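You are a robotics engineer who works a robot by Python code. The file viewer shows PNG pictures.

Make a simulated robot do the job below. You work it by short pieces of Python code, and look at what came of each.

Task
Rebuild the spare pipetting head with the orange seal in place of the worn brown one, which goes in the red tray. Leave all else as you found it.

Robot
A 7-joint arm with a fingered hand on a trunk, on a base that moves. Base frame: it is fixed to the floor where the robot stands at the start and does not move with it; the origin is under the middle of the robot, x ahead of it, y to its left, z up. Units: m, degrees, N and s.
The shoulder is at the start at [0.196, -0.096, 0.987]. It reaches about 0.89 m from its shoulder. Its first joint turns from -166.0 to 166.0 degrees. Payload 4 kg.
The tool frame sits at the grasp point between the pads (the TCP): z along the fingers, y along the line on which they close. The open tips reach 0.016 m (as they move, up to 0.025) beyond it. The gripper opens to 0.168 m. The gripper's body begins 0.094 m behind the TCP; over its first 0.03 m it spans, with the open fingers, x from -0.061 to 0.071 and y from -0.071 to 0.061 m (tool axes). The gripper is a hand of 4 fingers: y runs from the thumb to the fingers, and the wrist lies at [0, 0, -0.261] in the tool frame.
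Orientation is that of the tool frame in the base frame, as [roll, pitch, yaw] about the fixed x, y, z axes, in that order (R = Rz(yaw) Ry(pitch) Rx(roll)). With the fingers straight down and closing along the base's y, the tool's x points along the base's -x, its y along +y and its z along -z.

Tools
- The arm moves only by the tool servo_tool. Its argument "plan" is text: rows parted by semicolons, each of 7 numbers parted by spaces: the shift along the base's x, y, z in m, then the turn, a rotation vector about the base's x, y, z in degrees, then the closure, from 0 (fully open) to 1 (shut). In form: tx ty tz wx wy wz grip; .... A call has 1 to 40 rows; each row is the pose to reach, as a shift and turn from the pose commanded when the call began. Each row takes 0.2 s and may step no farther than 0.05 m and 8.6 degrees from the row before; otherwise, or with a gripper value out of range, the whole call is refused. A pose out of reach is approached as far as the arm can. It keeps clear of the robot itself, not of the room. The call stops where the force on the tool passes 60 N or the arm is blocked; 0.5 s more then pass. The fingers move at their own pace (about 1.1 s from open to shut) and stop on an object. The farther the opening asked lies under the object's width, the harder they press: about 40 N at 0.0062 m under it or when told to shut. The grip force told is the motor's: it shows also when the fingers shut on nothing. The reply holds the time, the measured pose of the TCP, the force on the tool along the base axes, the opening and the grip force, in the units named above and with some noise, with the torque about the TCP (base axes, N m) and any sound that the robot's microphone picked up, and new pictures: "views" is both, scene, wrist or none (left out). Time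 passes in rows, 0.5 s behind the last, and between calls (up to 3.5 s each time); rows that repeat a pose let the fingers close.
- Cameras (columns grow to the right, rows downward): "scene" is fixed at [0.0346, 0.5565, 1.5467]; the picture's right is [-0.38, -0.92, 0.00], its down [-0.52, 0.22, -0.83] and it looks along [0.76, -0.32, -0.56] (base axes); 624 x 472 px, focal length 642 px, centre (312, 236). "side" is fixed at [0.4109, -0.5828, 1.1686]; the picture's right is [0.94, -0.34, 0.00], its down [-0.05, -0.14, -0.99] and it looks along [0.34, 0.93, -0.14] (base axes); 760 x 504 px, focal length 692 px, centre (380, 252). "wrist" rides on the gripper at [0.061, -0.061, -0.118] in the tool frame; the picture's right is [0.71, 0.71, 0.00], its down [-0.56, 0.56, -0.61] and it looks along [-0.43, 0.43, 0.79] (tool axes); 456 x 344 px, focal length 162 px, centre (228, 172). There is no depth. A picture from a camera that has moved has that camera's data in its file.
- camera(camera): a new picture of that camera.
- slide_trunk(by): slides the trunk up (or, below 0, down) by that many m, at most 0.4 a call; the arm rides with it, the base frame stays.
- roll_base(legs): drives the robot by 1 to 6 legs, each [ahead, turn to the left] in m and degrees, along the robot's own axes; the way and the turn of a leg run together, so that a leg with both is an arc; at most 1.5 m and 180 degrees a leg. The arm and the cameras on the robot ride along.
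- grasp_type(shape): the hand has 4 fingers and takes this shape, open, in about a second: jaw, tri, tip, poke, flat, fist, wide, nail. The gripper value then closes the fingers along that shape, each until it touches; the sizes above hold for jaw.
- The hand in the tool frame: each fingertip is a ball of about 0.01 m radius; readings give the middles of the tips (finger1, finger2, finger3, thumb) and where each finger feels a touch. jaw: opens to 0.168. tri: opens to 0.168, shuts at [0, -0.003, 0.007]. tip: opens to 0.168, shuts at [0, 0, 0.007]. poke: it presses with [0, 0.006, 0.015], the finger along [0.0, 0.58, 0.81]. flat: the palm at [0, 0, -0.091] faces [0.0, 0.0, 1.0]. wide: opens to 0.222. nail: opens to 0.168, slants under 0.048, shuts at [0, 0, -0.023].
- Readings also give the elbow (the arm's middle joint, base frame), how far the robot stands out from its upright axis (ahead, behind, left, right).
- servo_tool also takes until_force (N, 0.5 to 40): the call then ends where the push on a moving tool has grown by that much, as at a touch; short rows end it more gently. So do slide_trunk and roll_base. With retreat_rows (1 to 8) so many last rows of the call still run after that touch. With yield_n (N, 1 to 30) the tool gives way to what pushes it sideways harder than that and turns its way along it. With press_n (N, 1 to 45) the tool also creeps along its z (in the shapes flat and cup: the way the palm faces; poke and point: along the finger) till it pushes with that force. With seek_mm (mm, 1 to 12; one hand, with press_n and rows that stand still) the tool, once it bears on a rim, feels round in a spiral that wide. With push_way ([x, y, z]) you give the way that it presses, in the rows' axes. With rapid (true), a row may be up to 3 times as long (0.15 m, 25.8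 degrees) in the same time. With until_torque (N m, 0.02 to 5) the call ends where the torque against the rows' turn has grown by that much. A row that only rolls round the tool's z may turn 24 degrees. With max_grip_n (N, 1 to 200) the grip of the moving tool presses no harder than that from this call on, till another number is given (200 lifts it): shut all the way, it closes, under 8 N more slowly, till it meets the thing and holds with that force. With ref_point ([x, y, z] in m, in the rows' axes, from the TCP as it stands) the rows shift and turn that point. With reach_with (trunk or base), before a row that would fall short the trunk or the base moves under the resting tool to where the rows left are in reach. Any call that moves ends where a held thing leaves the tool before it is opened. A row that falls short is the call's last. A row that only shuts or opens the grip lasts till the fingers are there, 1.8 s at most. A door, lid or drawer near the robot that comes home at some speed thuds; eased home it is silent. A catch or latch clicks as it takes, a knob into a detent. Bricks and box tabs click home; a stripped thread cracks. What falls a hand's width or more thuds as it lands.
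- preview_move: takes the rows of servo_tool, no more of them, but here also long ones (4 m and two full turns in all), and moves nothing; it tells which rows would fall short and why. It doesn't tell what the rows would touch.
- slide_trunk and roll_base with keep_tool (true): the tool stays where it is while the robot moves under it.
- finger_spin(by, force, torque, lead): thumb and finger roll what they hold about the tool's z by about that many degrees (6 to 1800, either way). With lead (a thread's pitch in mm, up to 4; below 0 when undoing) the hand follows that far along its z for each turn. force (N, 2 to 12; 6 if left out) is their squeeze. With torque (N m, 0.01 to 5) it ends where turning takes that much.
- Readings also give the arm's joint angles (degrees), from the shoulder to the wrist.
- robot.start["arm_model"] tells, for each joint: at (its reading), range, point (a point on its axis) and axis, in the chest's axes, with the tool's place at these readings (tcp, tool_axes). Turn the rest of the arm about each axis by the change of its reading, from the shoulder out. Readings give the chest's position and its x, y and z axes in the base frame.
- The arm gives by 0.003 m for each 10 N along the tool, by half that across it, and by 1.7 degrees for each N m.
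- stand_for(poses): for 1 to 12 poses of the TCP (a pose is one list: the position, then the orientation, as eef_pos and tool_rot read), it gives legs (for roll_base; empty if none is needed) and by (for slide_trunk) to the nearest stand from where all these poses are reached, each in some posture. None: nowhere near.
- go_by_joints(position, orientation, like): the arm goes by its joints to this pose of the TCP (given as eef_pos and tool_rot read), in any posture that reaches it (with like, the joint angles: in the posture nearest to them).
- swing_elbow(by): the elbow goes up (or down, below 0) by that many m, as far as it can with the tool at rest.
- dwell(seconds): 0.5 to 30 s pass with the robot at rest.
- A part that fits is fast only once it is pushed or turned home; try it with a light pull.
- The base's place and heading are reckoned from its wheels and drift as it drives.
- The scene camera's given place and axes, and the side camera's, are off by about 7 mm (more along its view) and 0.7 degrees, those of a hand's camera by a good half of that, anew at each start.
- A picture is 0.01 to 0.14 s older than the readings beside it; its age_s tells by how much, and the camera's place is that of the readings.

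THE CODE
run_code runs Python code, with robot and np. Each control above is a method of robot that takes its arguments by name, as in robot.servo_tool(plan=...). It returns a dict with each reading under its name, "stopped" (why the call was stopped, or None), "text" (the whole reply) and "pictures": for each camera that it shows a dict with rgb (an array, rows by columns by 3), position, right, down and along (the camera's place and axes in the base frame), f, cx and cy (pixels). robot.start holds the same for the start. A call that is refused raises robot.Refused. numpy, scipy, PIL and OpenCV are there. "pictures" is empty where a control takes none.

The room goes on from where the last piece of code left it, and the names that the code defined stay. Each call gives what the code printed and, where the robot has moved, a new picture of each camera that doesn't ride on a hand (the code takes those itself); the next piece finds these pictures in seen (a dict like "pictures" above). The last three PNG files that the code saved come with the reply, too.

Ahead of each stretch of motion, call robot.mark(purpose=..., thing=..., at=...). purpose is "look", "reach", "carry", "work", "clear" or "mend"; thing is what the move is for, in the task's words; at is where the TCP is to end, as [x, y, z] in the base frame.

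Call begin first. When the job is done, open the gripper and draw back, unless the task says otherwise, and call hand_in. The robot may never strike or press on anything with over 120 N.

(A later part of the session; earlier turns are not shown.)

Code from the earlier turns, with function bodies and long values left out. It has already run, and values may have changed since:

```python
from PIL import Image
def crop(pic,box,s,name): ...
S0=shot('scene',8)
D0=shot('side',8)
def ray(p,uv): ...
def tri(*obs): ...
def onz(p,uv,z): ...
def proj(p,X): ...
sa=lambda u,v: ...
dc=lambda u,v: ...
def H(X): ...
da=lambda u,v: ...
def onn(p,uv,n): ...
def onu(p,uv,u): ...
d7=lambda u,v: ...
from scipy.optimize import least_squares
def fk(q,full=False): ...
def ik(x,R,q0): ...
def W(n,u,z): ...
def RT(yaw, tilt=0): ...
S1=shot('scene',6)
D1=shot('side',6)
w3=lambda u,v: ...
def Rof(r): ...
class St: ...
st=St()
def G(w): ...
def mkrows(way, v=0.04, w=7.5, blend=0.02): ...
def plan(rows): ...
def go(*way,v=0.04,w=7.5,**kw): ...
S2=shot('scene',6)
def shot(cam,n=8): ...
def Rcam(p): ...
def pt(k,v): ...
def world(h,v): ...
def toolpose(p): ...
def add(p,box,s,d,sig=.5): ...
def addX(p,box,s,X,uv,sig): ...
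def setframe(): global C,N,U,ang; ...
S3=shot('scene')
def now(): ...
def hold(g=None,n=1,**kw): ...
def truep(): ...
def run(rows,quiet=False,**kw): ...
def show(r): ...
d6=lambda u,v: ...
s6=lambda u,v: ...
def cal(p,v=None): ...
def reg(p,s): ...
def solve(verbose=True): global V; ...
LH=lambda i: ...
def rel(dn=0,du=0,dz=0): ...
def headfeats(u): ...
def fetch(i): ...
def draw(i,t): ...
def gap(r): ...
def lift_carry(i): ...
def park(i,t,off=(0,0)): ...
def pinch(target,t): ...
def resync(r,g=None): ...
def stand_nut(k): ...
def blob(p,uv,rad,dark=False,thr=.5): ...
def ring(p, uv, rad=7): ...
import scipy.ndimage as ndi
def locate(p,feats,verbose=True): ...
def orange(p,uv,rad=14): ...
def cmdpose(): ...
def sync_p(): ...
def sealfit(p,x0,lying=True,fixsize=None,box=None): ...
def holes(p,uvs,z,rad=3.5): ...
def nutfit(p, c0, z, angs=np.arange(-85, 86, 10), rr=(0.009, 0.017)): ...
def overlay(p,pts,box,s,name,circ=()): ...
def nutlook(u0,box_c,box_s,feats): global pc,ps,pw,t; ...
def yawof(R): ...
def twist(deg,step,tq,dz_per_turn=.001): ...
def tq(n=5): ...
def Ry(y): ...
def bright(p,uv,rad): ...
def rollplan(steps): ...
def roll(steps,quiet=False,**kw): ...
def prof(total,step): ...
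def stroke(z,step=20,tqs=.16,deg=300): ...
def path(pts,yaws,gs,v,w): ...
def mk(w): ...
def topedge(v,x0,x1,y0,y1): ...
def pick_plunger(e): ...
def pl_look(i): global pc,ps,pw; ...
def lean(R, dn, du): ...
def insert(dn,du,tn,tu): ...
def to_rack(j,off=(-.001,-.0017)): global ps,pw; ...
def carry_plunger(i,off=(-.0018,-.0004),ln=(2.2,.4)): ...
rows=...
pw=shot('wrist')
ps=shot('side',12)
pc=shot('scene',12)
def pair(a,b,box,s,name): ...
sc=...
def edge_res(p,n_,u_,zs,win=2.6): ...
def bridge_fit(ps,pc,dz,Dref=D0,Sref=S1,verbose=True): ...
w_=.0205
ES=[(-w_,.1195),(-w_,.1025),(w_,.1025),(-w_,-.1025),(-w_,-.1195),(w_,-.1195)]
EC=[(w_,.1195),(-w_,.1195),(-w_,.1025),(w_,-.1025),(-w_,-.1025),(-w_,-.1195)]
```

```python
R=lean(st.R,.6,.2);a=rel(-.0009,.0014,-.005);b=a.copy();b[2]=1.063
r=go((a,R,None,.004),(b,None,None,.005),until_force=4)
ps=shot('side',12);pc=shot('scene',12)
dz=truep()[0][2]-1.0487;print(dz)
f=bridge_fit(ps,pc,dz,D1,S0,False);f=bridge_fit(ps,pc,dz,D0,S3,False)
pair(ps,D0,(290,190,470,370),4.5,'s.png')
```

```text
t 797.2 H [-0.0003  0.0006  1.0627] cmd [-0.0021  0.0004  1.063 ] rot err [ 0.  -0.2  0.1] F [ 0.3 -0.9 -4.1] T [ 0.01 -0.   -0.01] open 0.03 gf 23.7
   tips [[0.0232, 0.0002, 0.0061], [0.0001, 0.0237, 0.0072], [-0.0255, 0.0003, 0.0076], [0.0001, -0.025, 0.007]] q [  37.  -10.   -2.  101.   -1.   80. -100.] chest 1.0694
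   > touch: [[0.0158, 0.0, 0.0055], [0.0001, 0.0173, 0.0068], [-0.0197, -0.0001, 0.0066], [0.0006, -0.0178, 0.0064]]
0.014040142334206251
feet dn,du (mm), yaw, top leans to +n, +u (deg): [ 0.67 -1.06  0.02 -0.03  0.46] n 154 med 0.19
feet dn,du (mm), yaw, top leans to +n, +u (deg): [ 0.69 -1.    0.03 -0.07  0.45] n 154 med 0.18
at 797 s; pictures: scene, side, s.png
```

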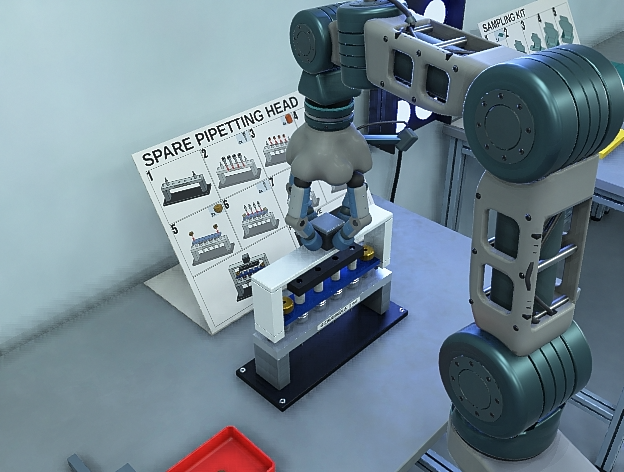

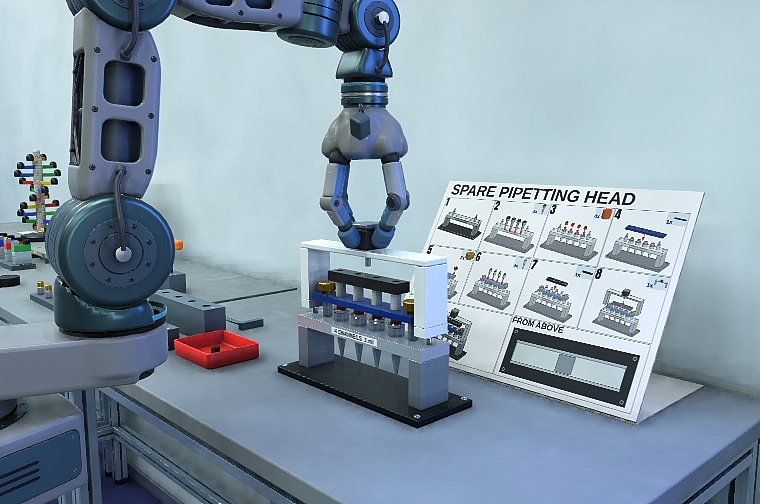

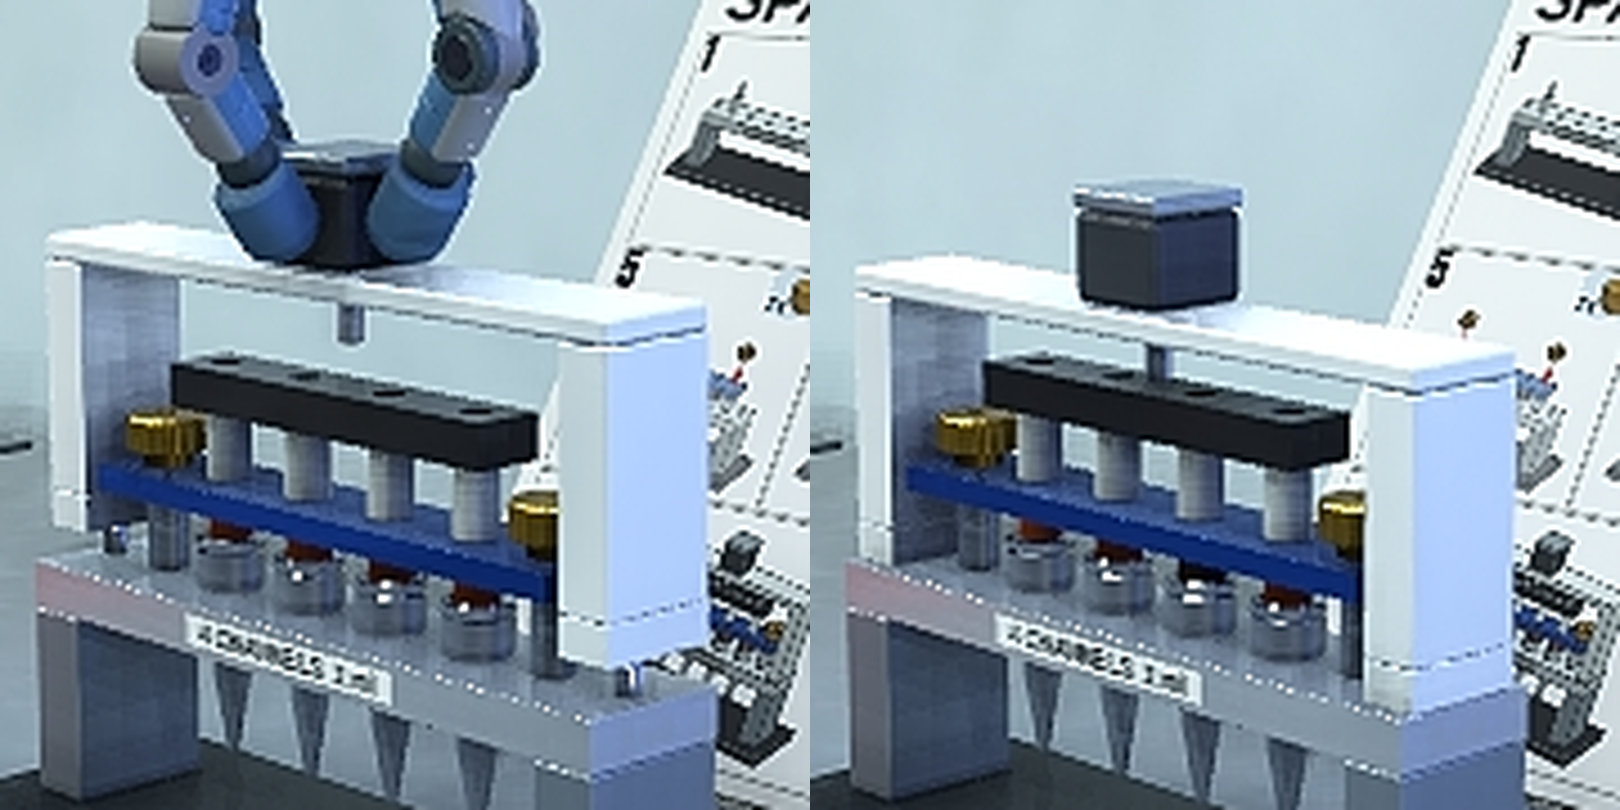

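```python
R=lean(st.R,0,.4);a=rel(-.0005,.0002,-.003);b=a.copy();b[2]=1.045
r=go((a,R,None,.002),(b,None,None,.002),until_force=8)
ps=shot('side',12);pc=shot('scene',12)
dz=truep()[0][2]-1.0487;print(dz)
f=bridge_fit(ps,pc,dz,D1,S0,False)
pair(ps,D0,(290,190,470,370),4.5,'s.png')
```

```text
t 799.7 H [-0.0012  0.0002  1.0499] cmd [-0.0026  0.0006  1.0499] rot err [ 0.2 -0.1  0.1] F [-0.2 -0.9 -2.9] T [-0.04  0.05 -0.02] open 0.0298 gf 24.3
   tips [[0.0232, 0.0002, 0.0061], [0.0001, 0.0237, 0.0072], [-0.0255, 0.0003, 0.0076], [0.0001, -0.025, 0.007]] q [ 37.  -9.  -2. 103.  -4.  78. -98.] chest 1.0693
   > touch: [[0.0165, -0.0004, 0.0064], [-0.0005, 0.0181, 0.0077], [-0.0201, 0.0, 0.0074], [-0.0003, -0.0187, 0.0065]]
   > heard: snap
   > stopped in row 10: the force on the tool changed by as much as was asked; the commanded pose now lies on the row's line, as far along as the tool got
0.0012079051881559444
feet dn,du (mm), yaw, top leans to +n, +u (deg): [-0.04  0.   -0.02  0.05  0.01] n 154 med 0.19
at 800 s; pictures: scene, side, s.png
```

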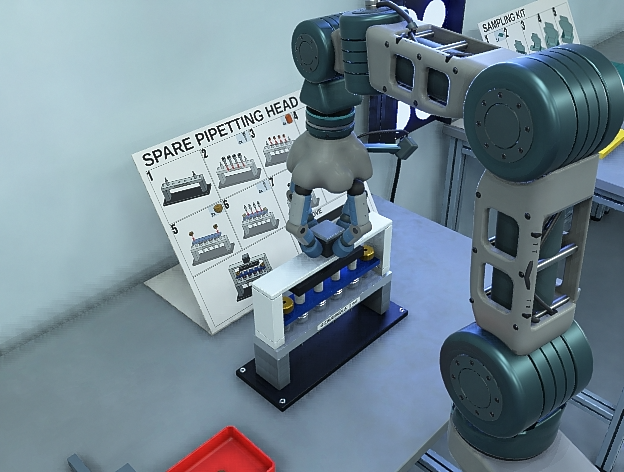

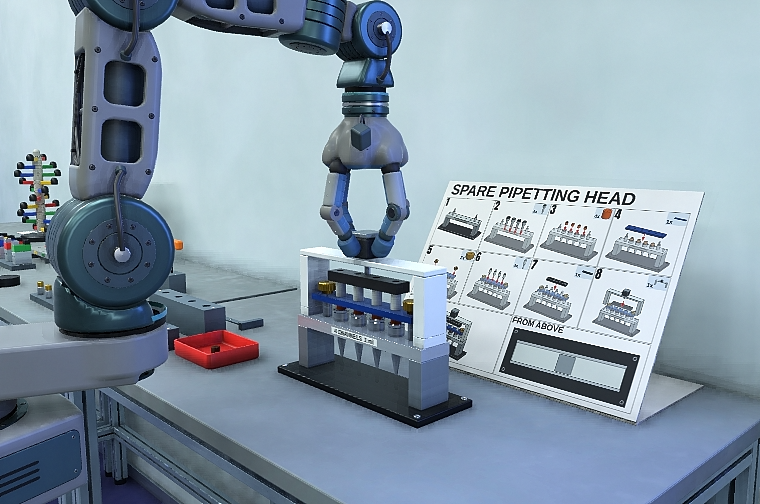

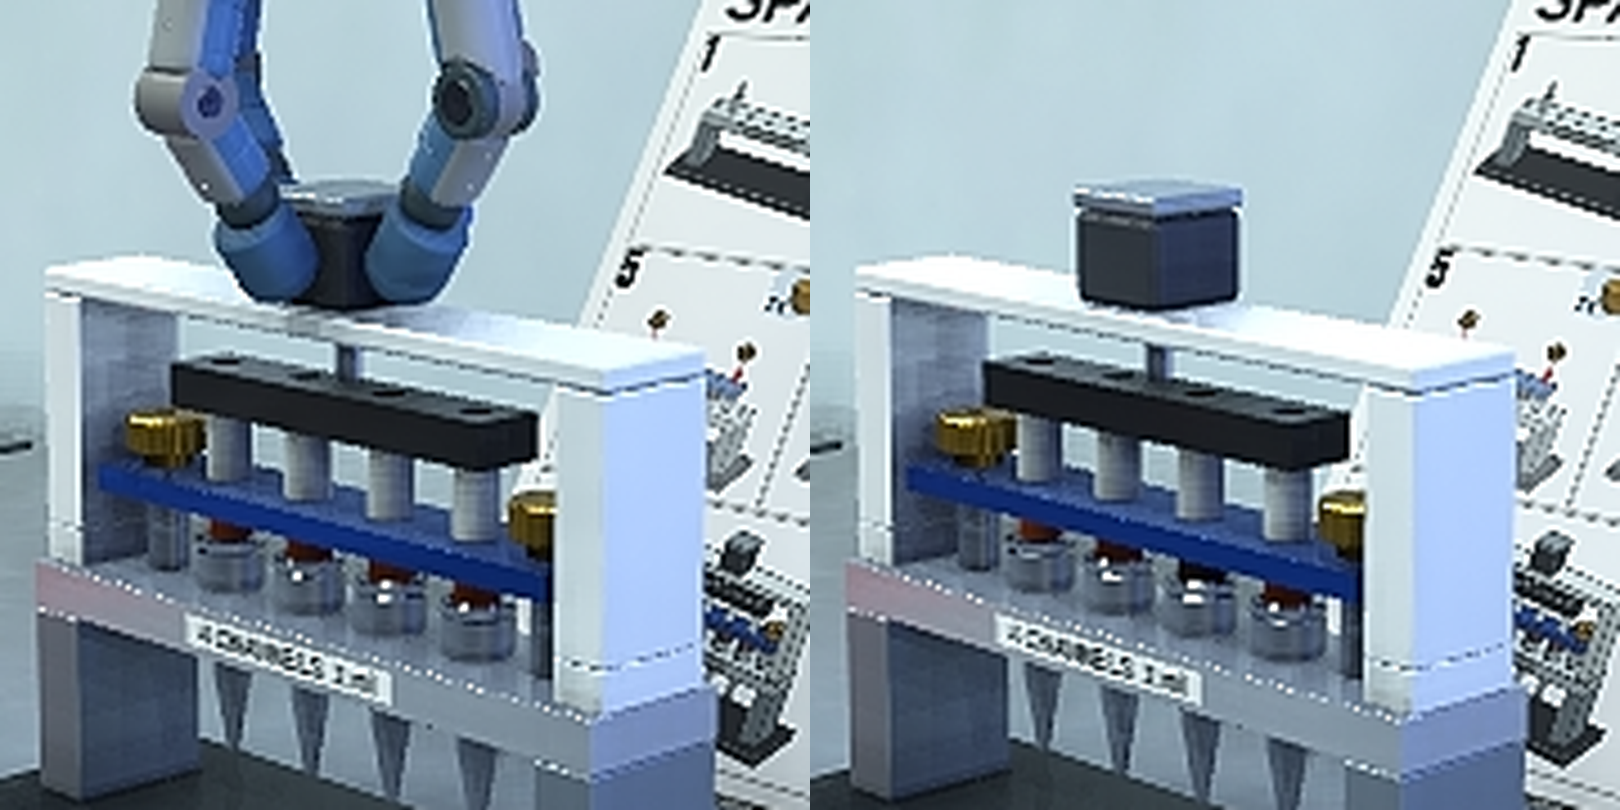

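```python
robot.mark(purpose='clear',thing='white bridge',at=list(map(float,W(-.13,.03,1.16))))
hold(G(.06),1,quiet=True)
rows=mkrows([(rel(0,0,.045),None,None,.02),(W(-.05,.01,1.14),RT(-10),G(.1),.035),(W(-.13,.03,1.16),RT(-25),0.,.035)])
print(robot.preview_move(plan=plan(rows))['text'][:30],len(rows))
r=run(rows)
ps=shot('side',16);pc=shot('scene',16);pw=shot('wrist')
pair(ps,D0,(290,210,470,400),4.5,'s.png')
pair(ps,D0,(90,220,290,380),4,'t.png')
crop(pw,(0,0,456,344),2.2,'w.png')
f=bridge_fit(ps,pc,0,D1,S0,False)
```

```text
would fall short: row 4 (row 4 8
t 802.3 H [-0.0174  0.0032  1.1097] cmd [-0.13  0.03  1.16] rot err [ 0.2 -0.9 21.8] F [ 0.4 -0.4  0.5] T [-0.03  0.01 -0.02] open 0.0823 gf 0.0
   tips [[0.0504, -0.0002, 0.0067], [-0.0005, 0.0505, 0.0065], [-0.0506, 0.0006, 0.007], [-0.0001, -0.0509, 0.0071]] q [ 40.  -7.  -3.  93. -29.  90. -73.] chest 1.0696
   > out of reach, approached as far as the arm can: row 4 (row 4: the arm can't take that pose from this posture; short by 0.017 m and 2.0 degrees)
feet dn,du (mm), yaw, top leans to +n, +u (deg): [-0.1  -0.05  0.01  0.13  0.07] n 152 med 0.19
at 802 s; pictures: scene, side, s.png, t.png, w.png
```

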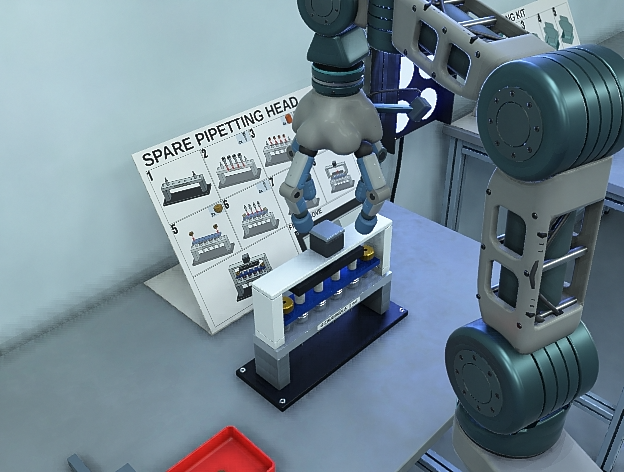

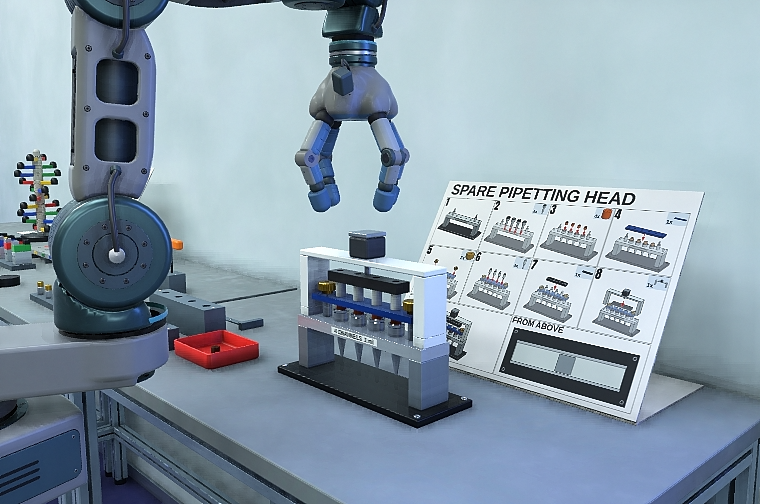

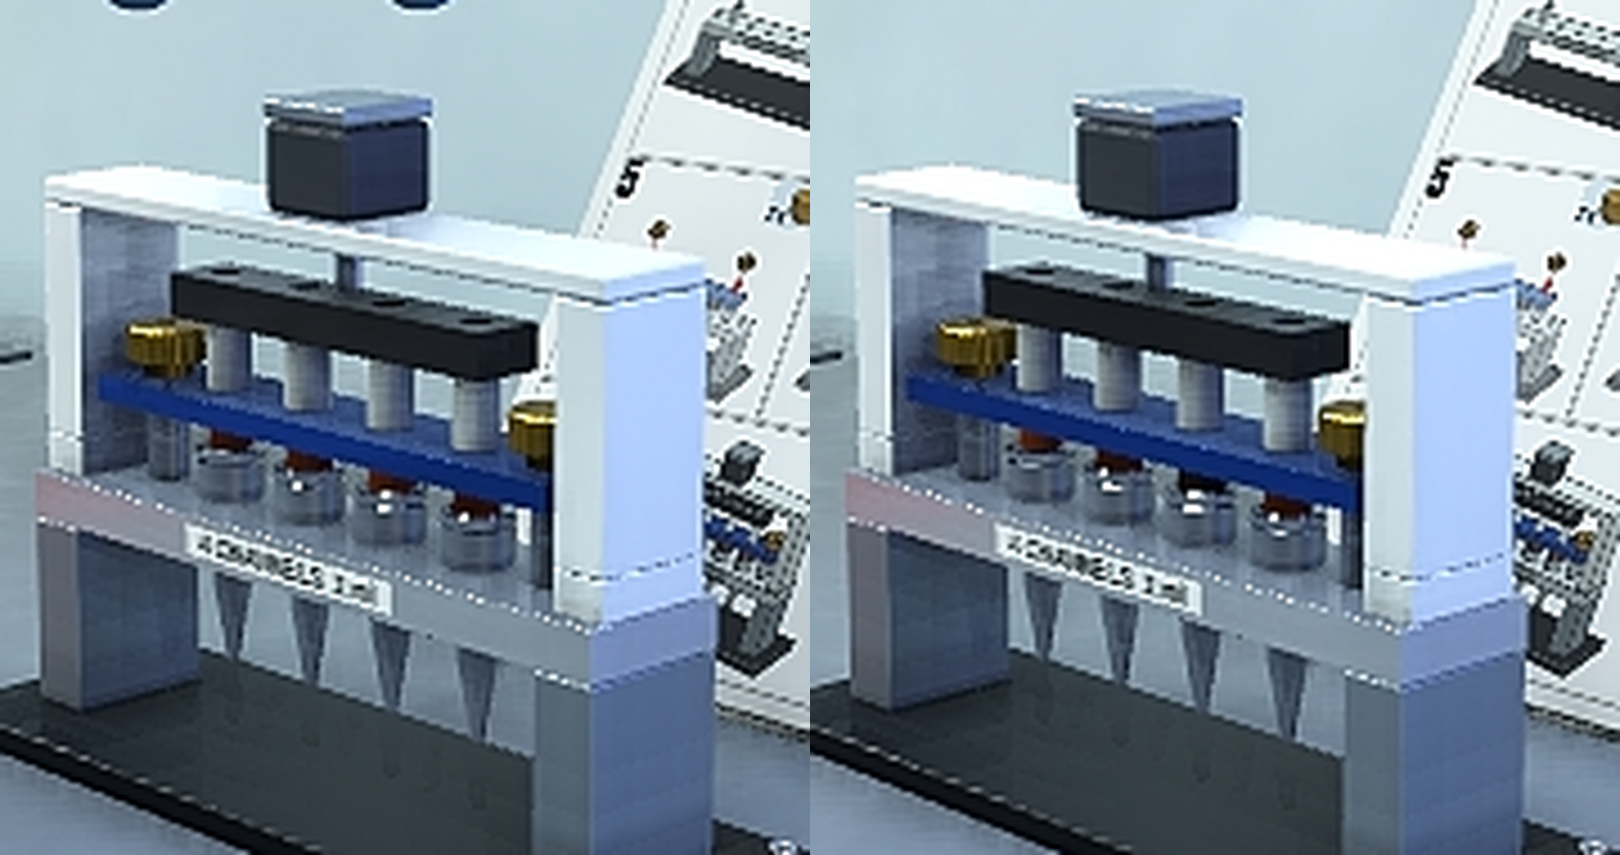

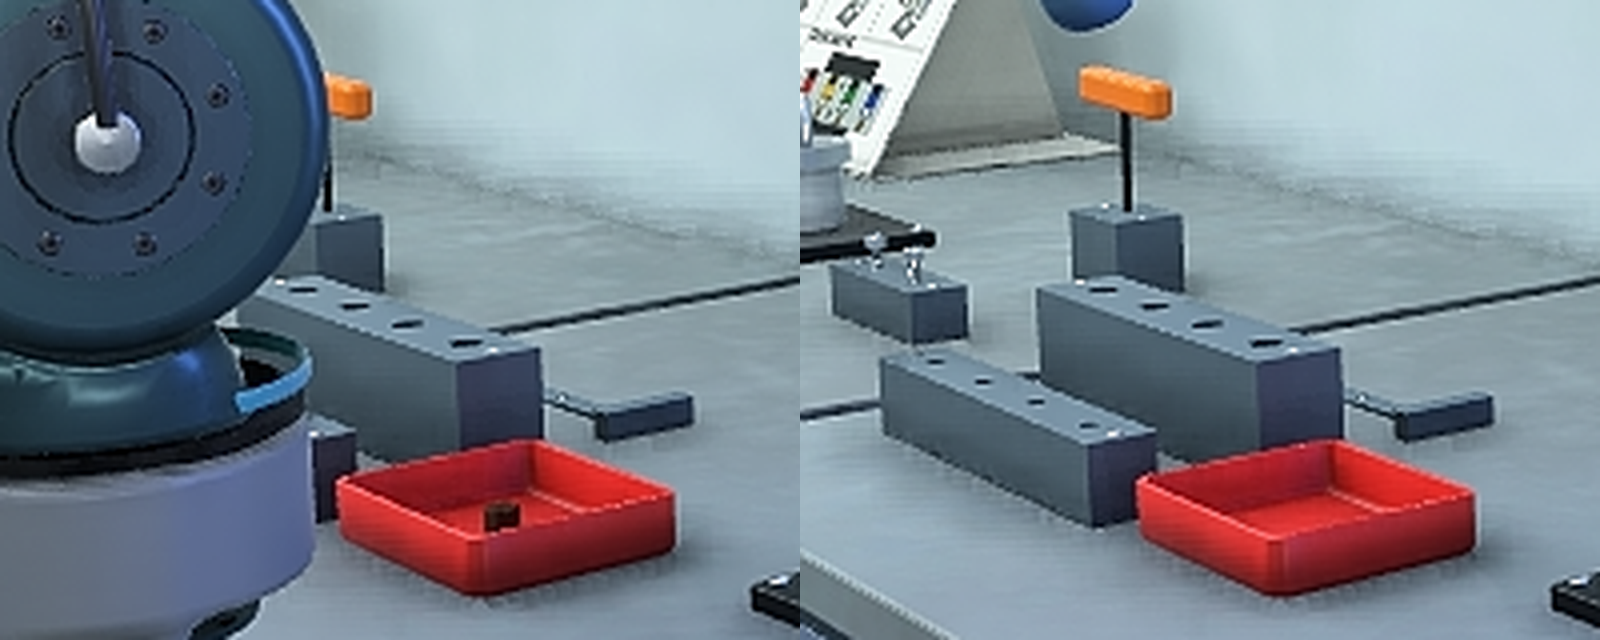

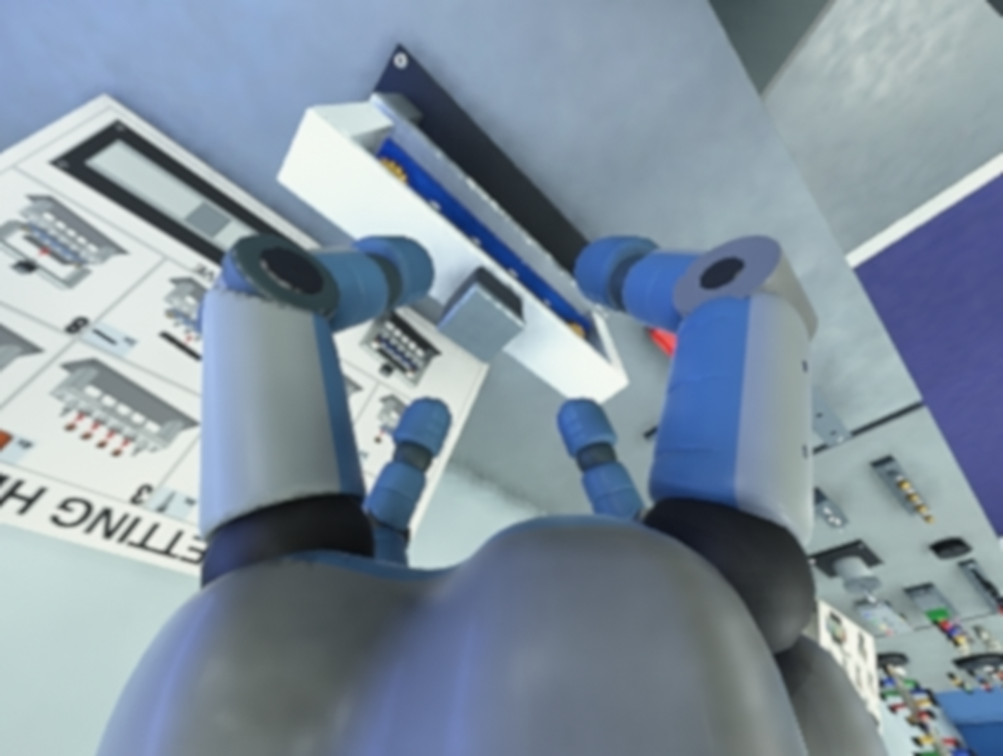

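```python
resync(r,G(.082));print(sync_p())
for tl in (12,18,25):
    rows=mkrows([(W(-.05,.008,1.125),RT(-6,tl*.5),G(.11),.025),(W(-.13,.03,1.15),RT(-15,tl),0.,.035)],w=5)
    tx=robot.preview_move(plan=plan(rows))['text'];print(tl,tx[:80])
    if tx.startswith('every'): break
assert tx.startswith('every')
r=run(rows)
ps=shot('side',16);pc=shot('scene',16);pw=shot('wrist')
pair(ps,D0,(0,0,760,504),1.05,'s.png');pair(pc,S0,(0,0,624,472),1.25,'c.png');crop(pw,(0,0,456,344),2.2,'w.png')
```

```text
[-0.018   0.0038  1.1093]
12 every row is in reach
fingertips at the last pose, as now bent (base frame): [[0
t 804.0 H [-0.1287  0.0299  1.1511] cmd [-0.13  0.03  1.15] rot err [ 0.1  0.3 -0.2] F [ 1.  -0.4 -0.6] T [ 0.01  0.03 -0.01] open 0.1671 gf 0.1
   tips [[0.0922, 0.0001, 0.007], [-0.0007, 0.0921, 0.007], [-0.0927, 0.0002, 0.0068], [0.0001, -0.094, 0.0061]] q [ 65. -46. -26. 105. -39.  89. -38.] chest 1.0694
at 804 s; pictures: scene, side, s.png, c.png, w.png
```

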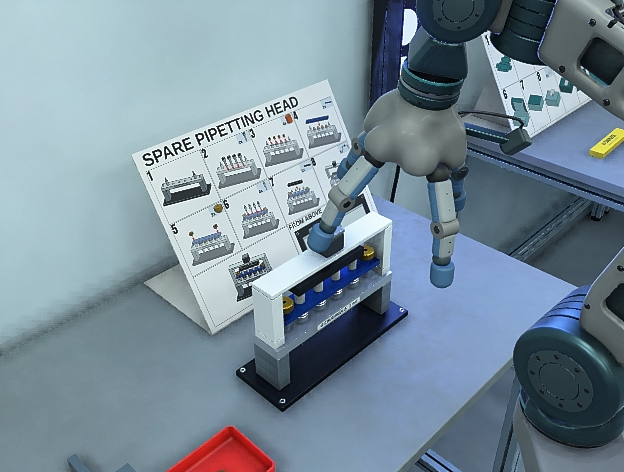

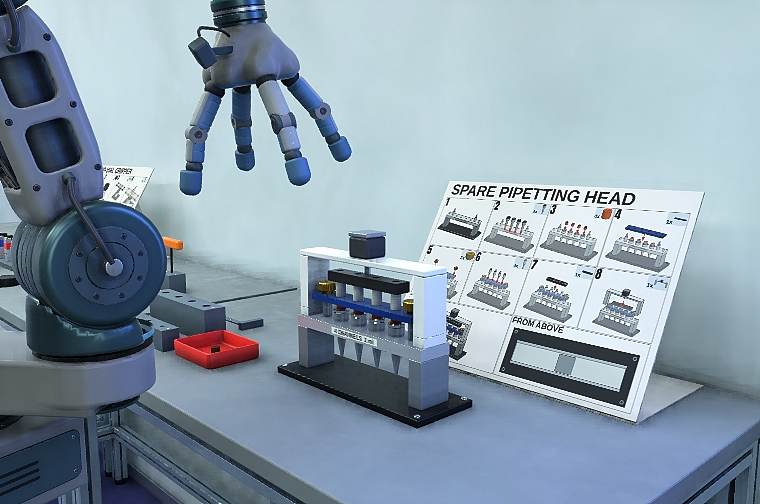

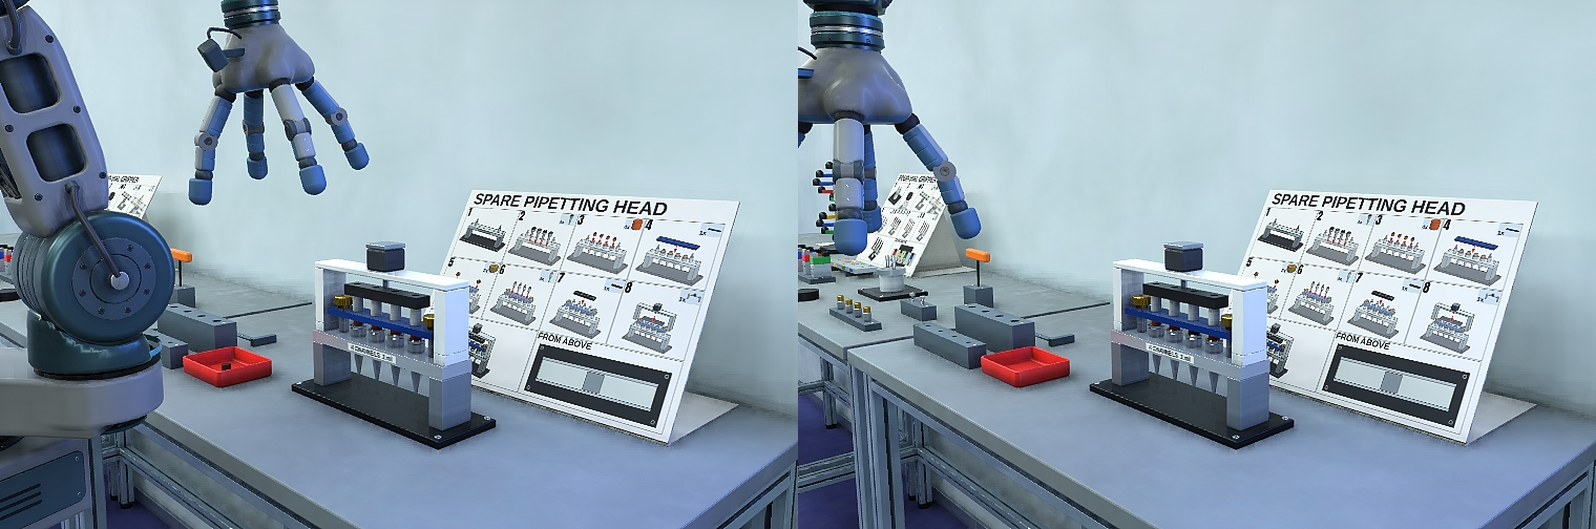

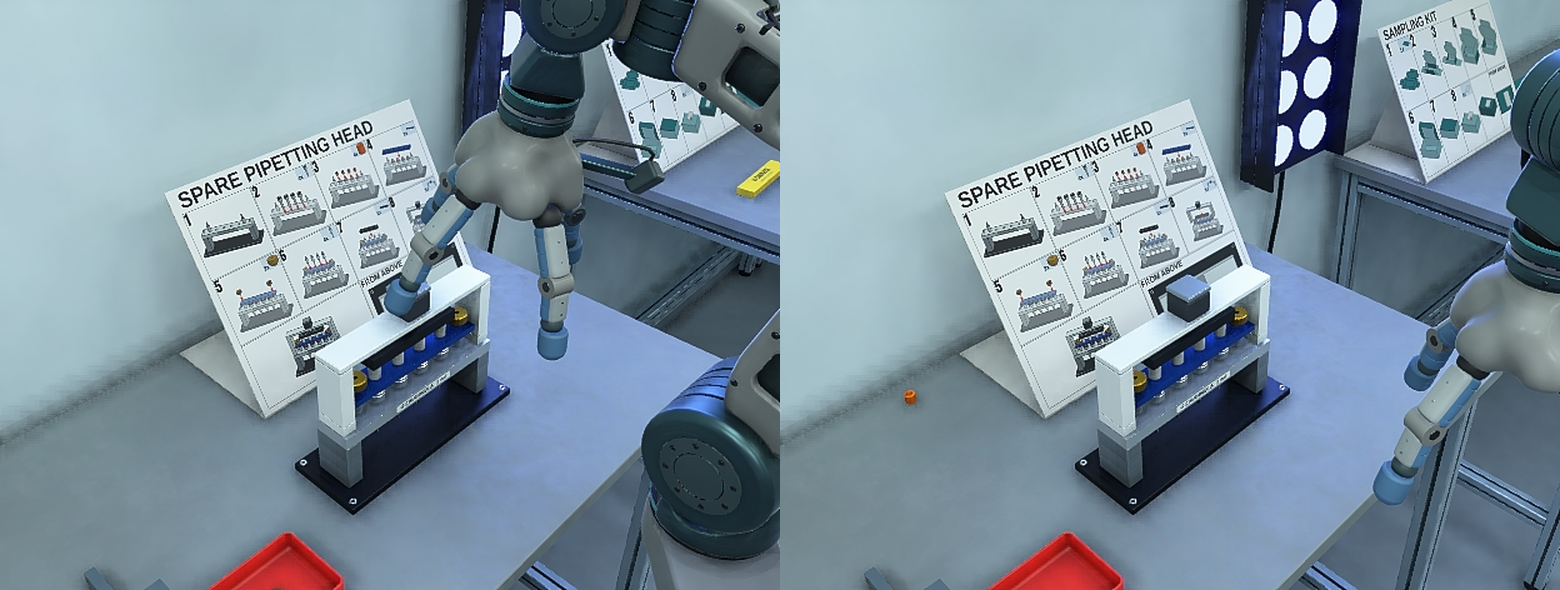

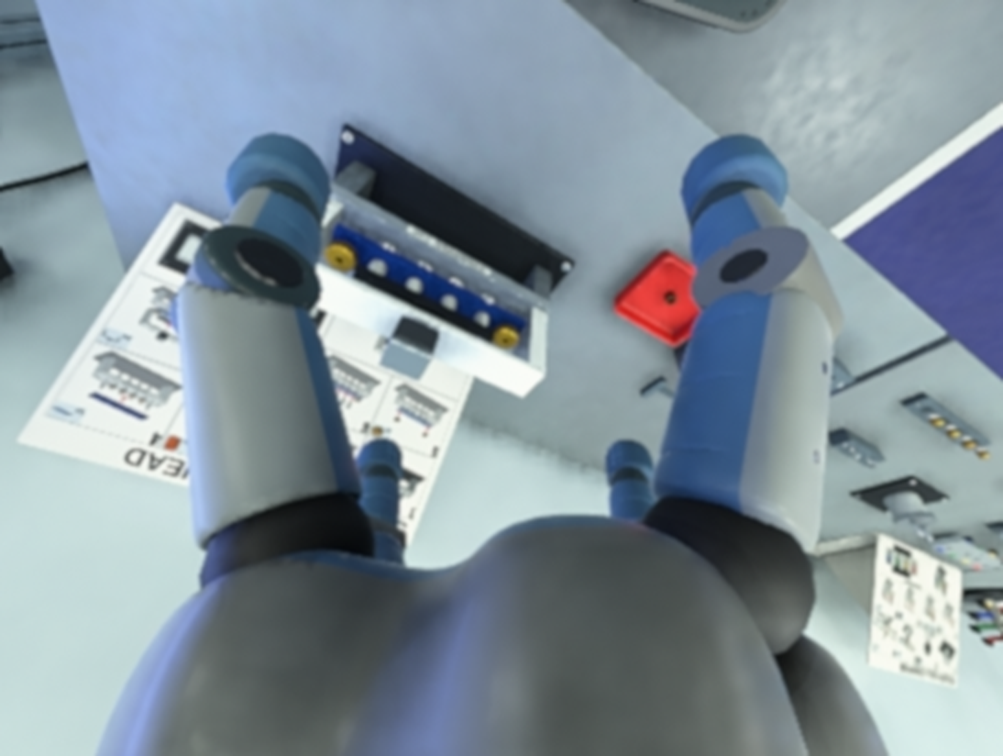

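Request:
hand_in()

```text
Handed in.
```

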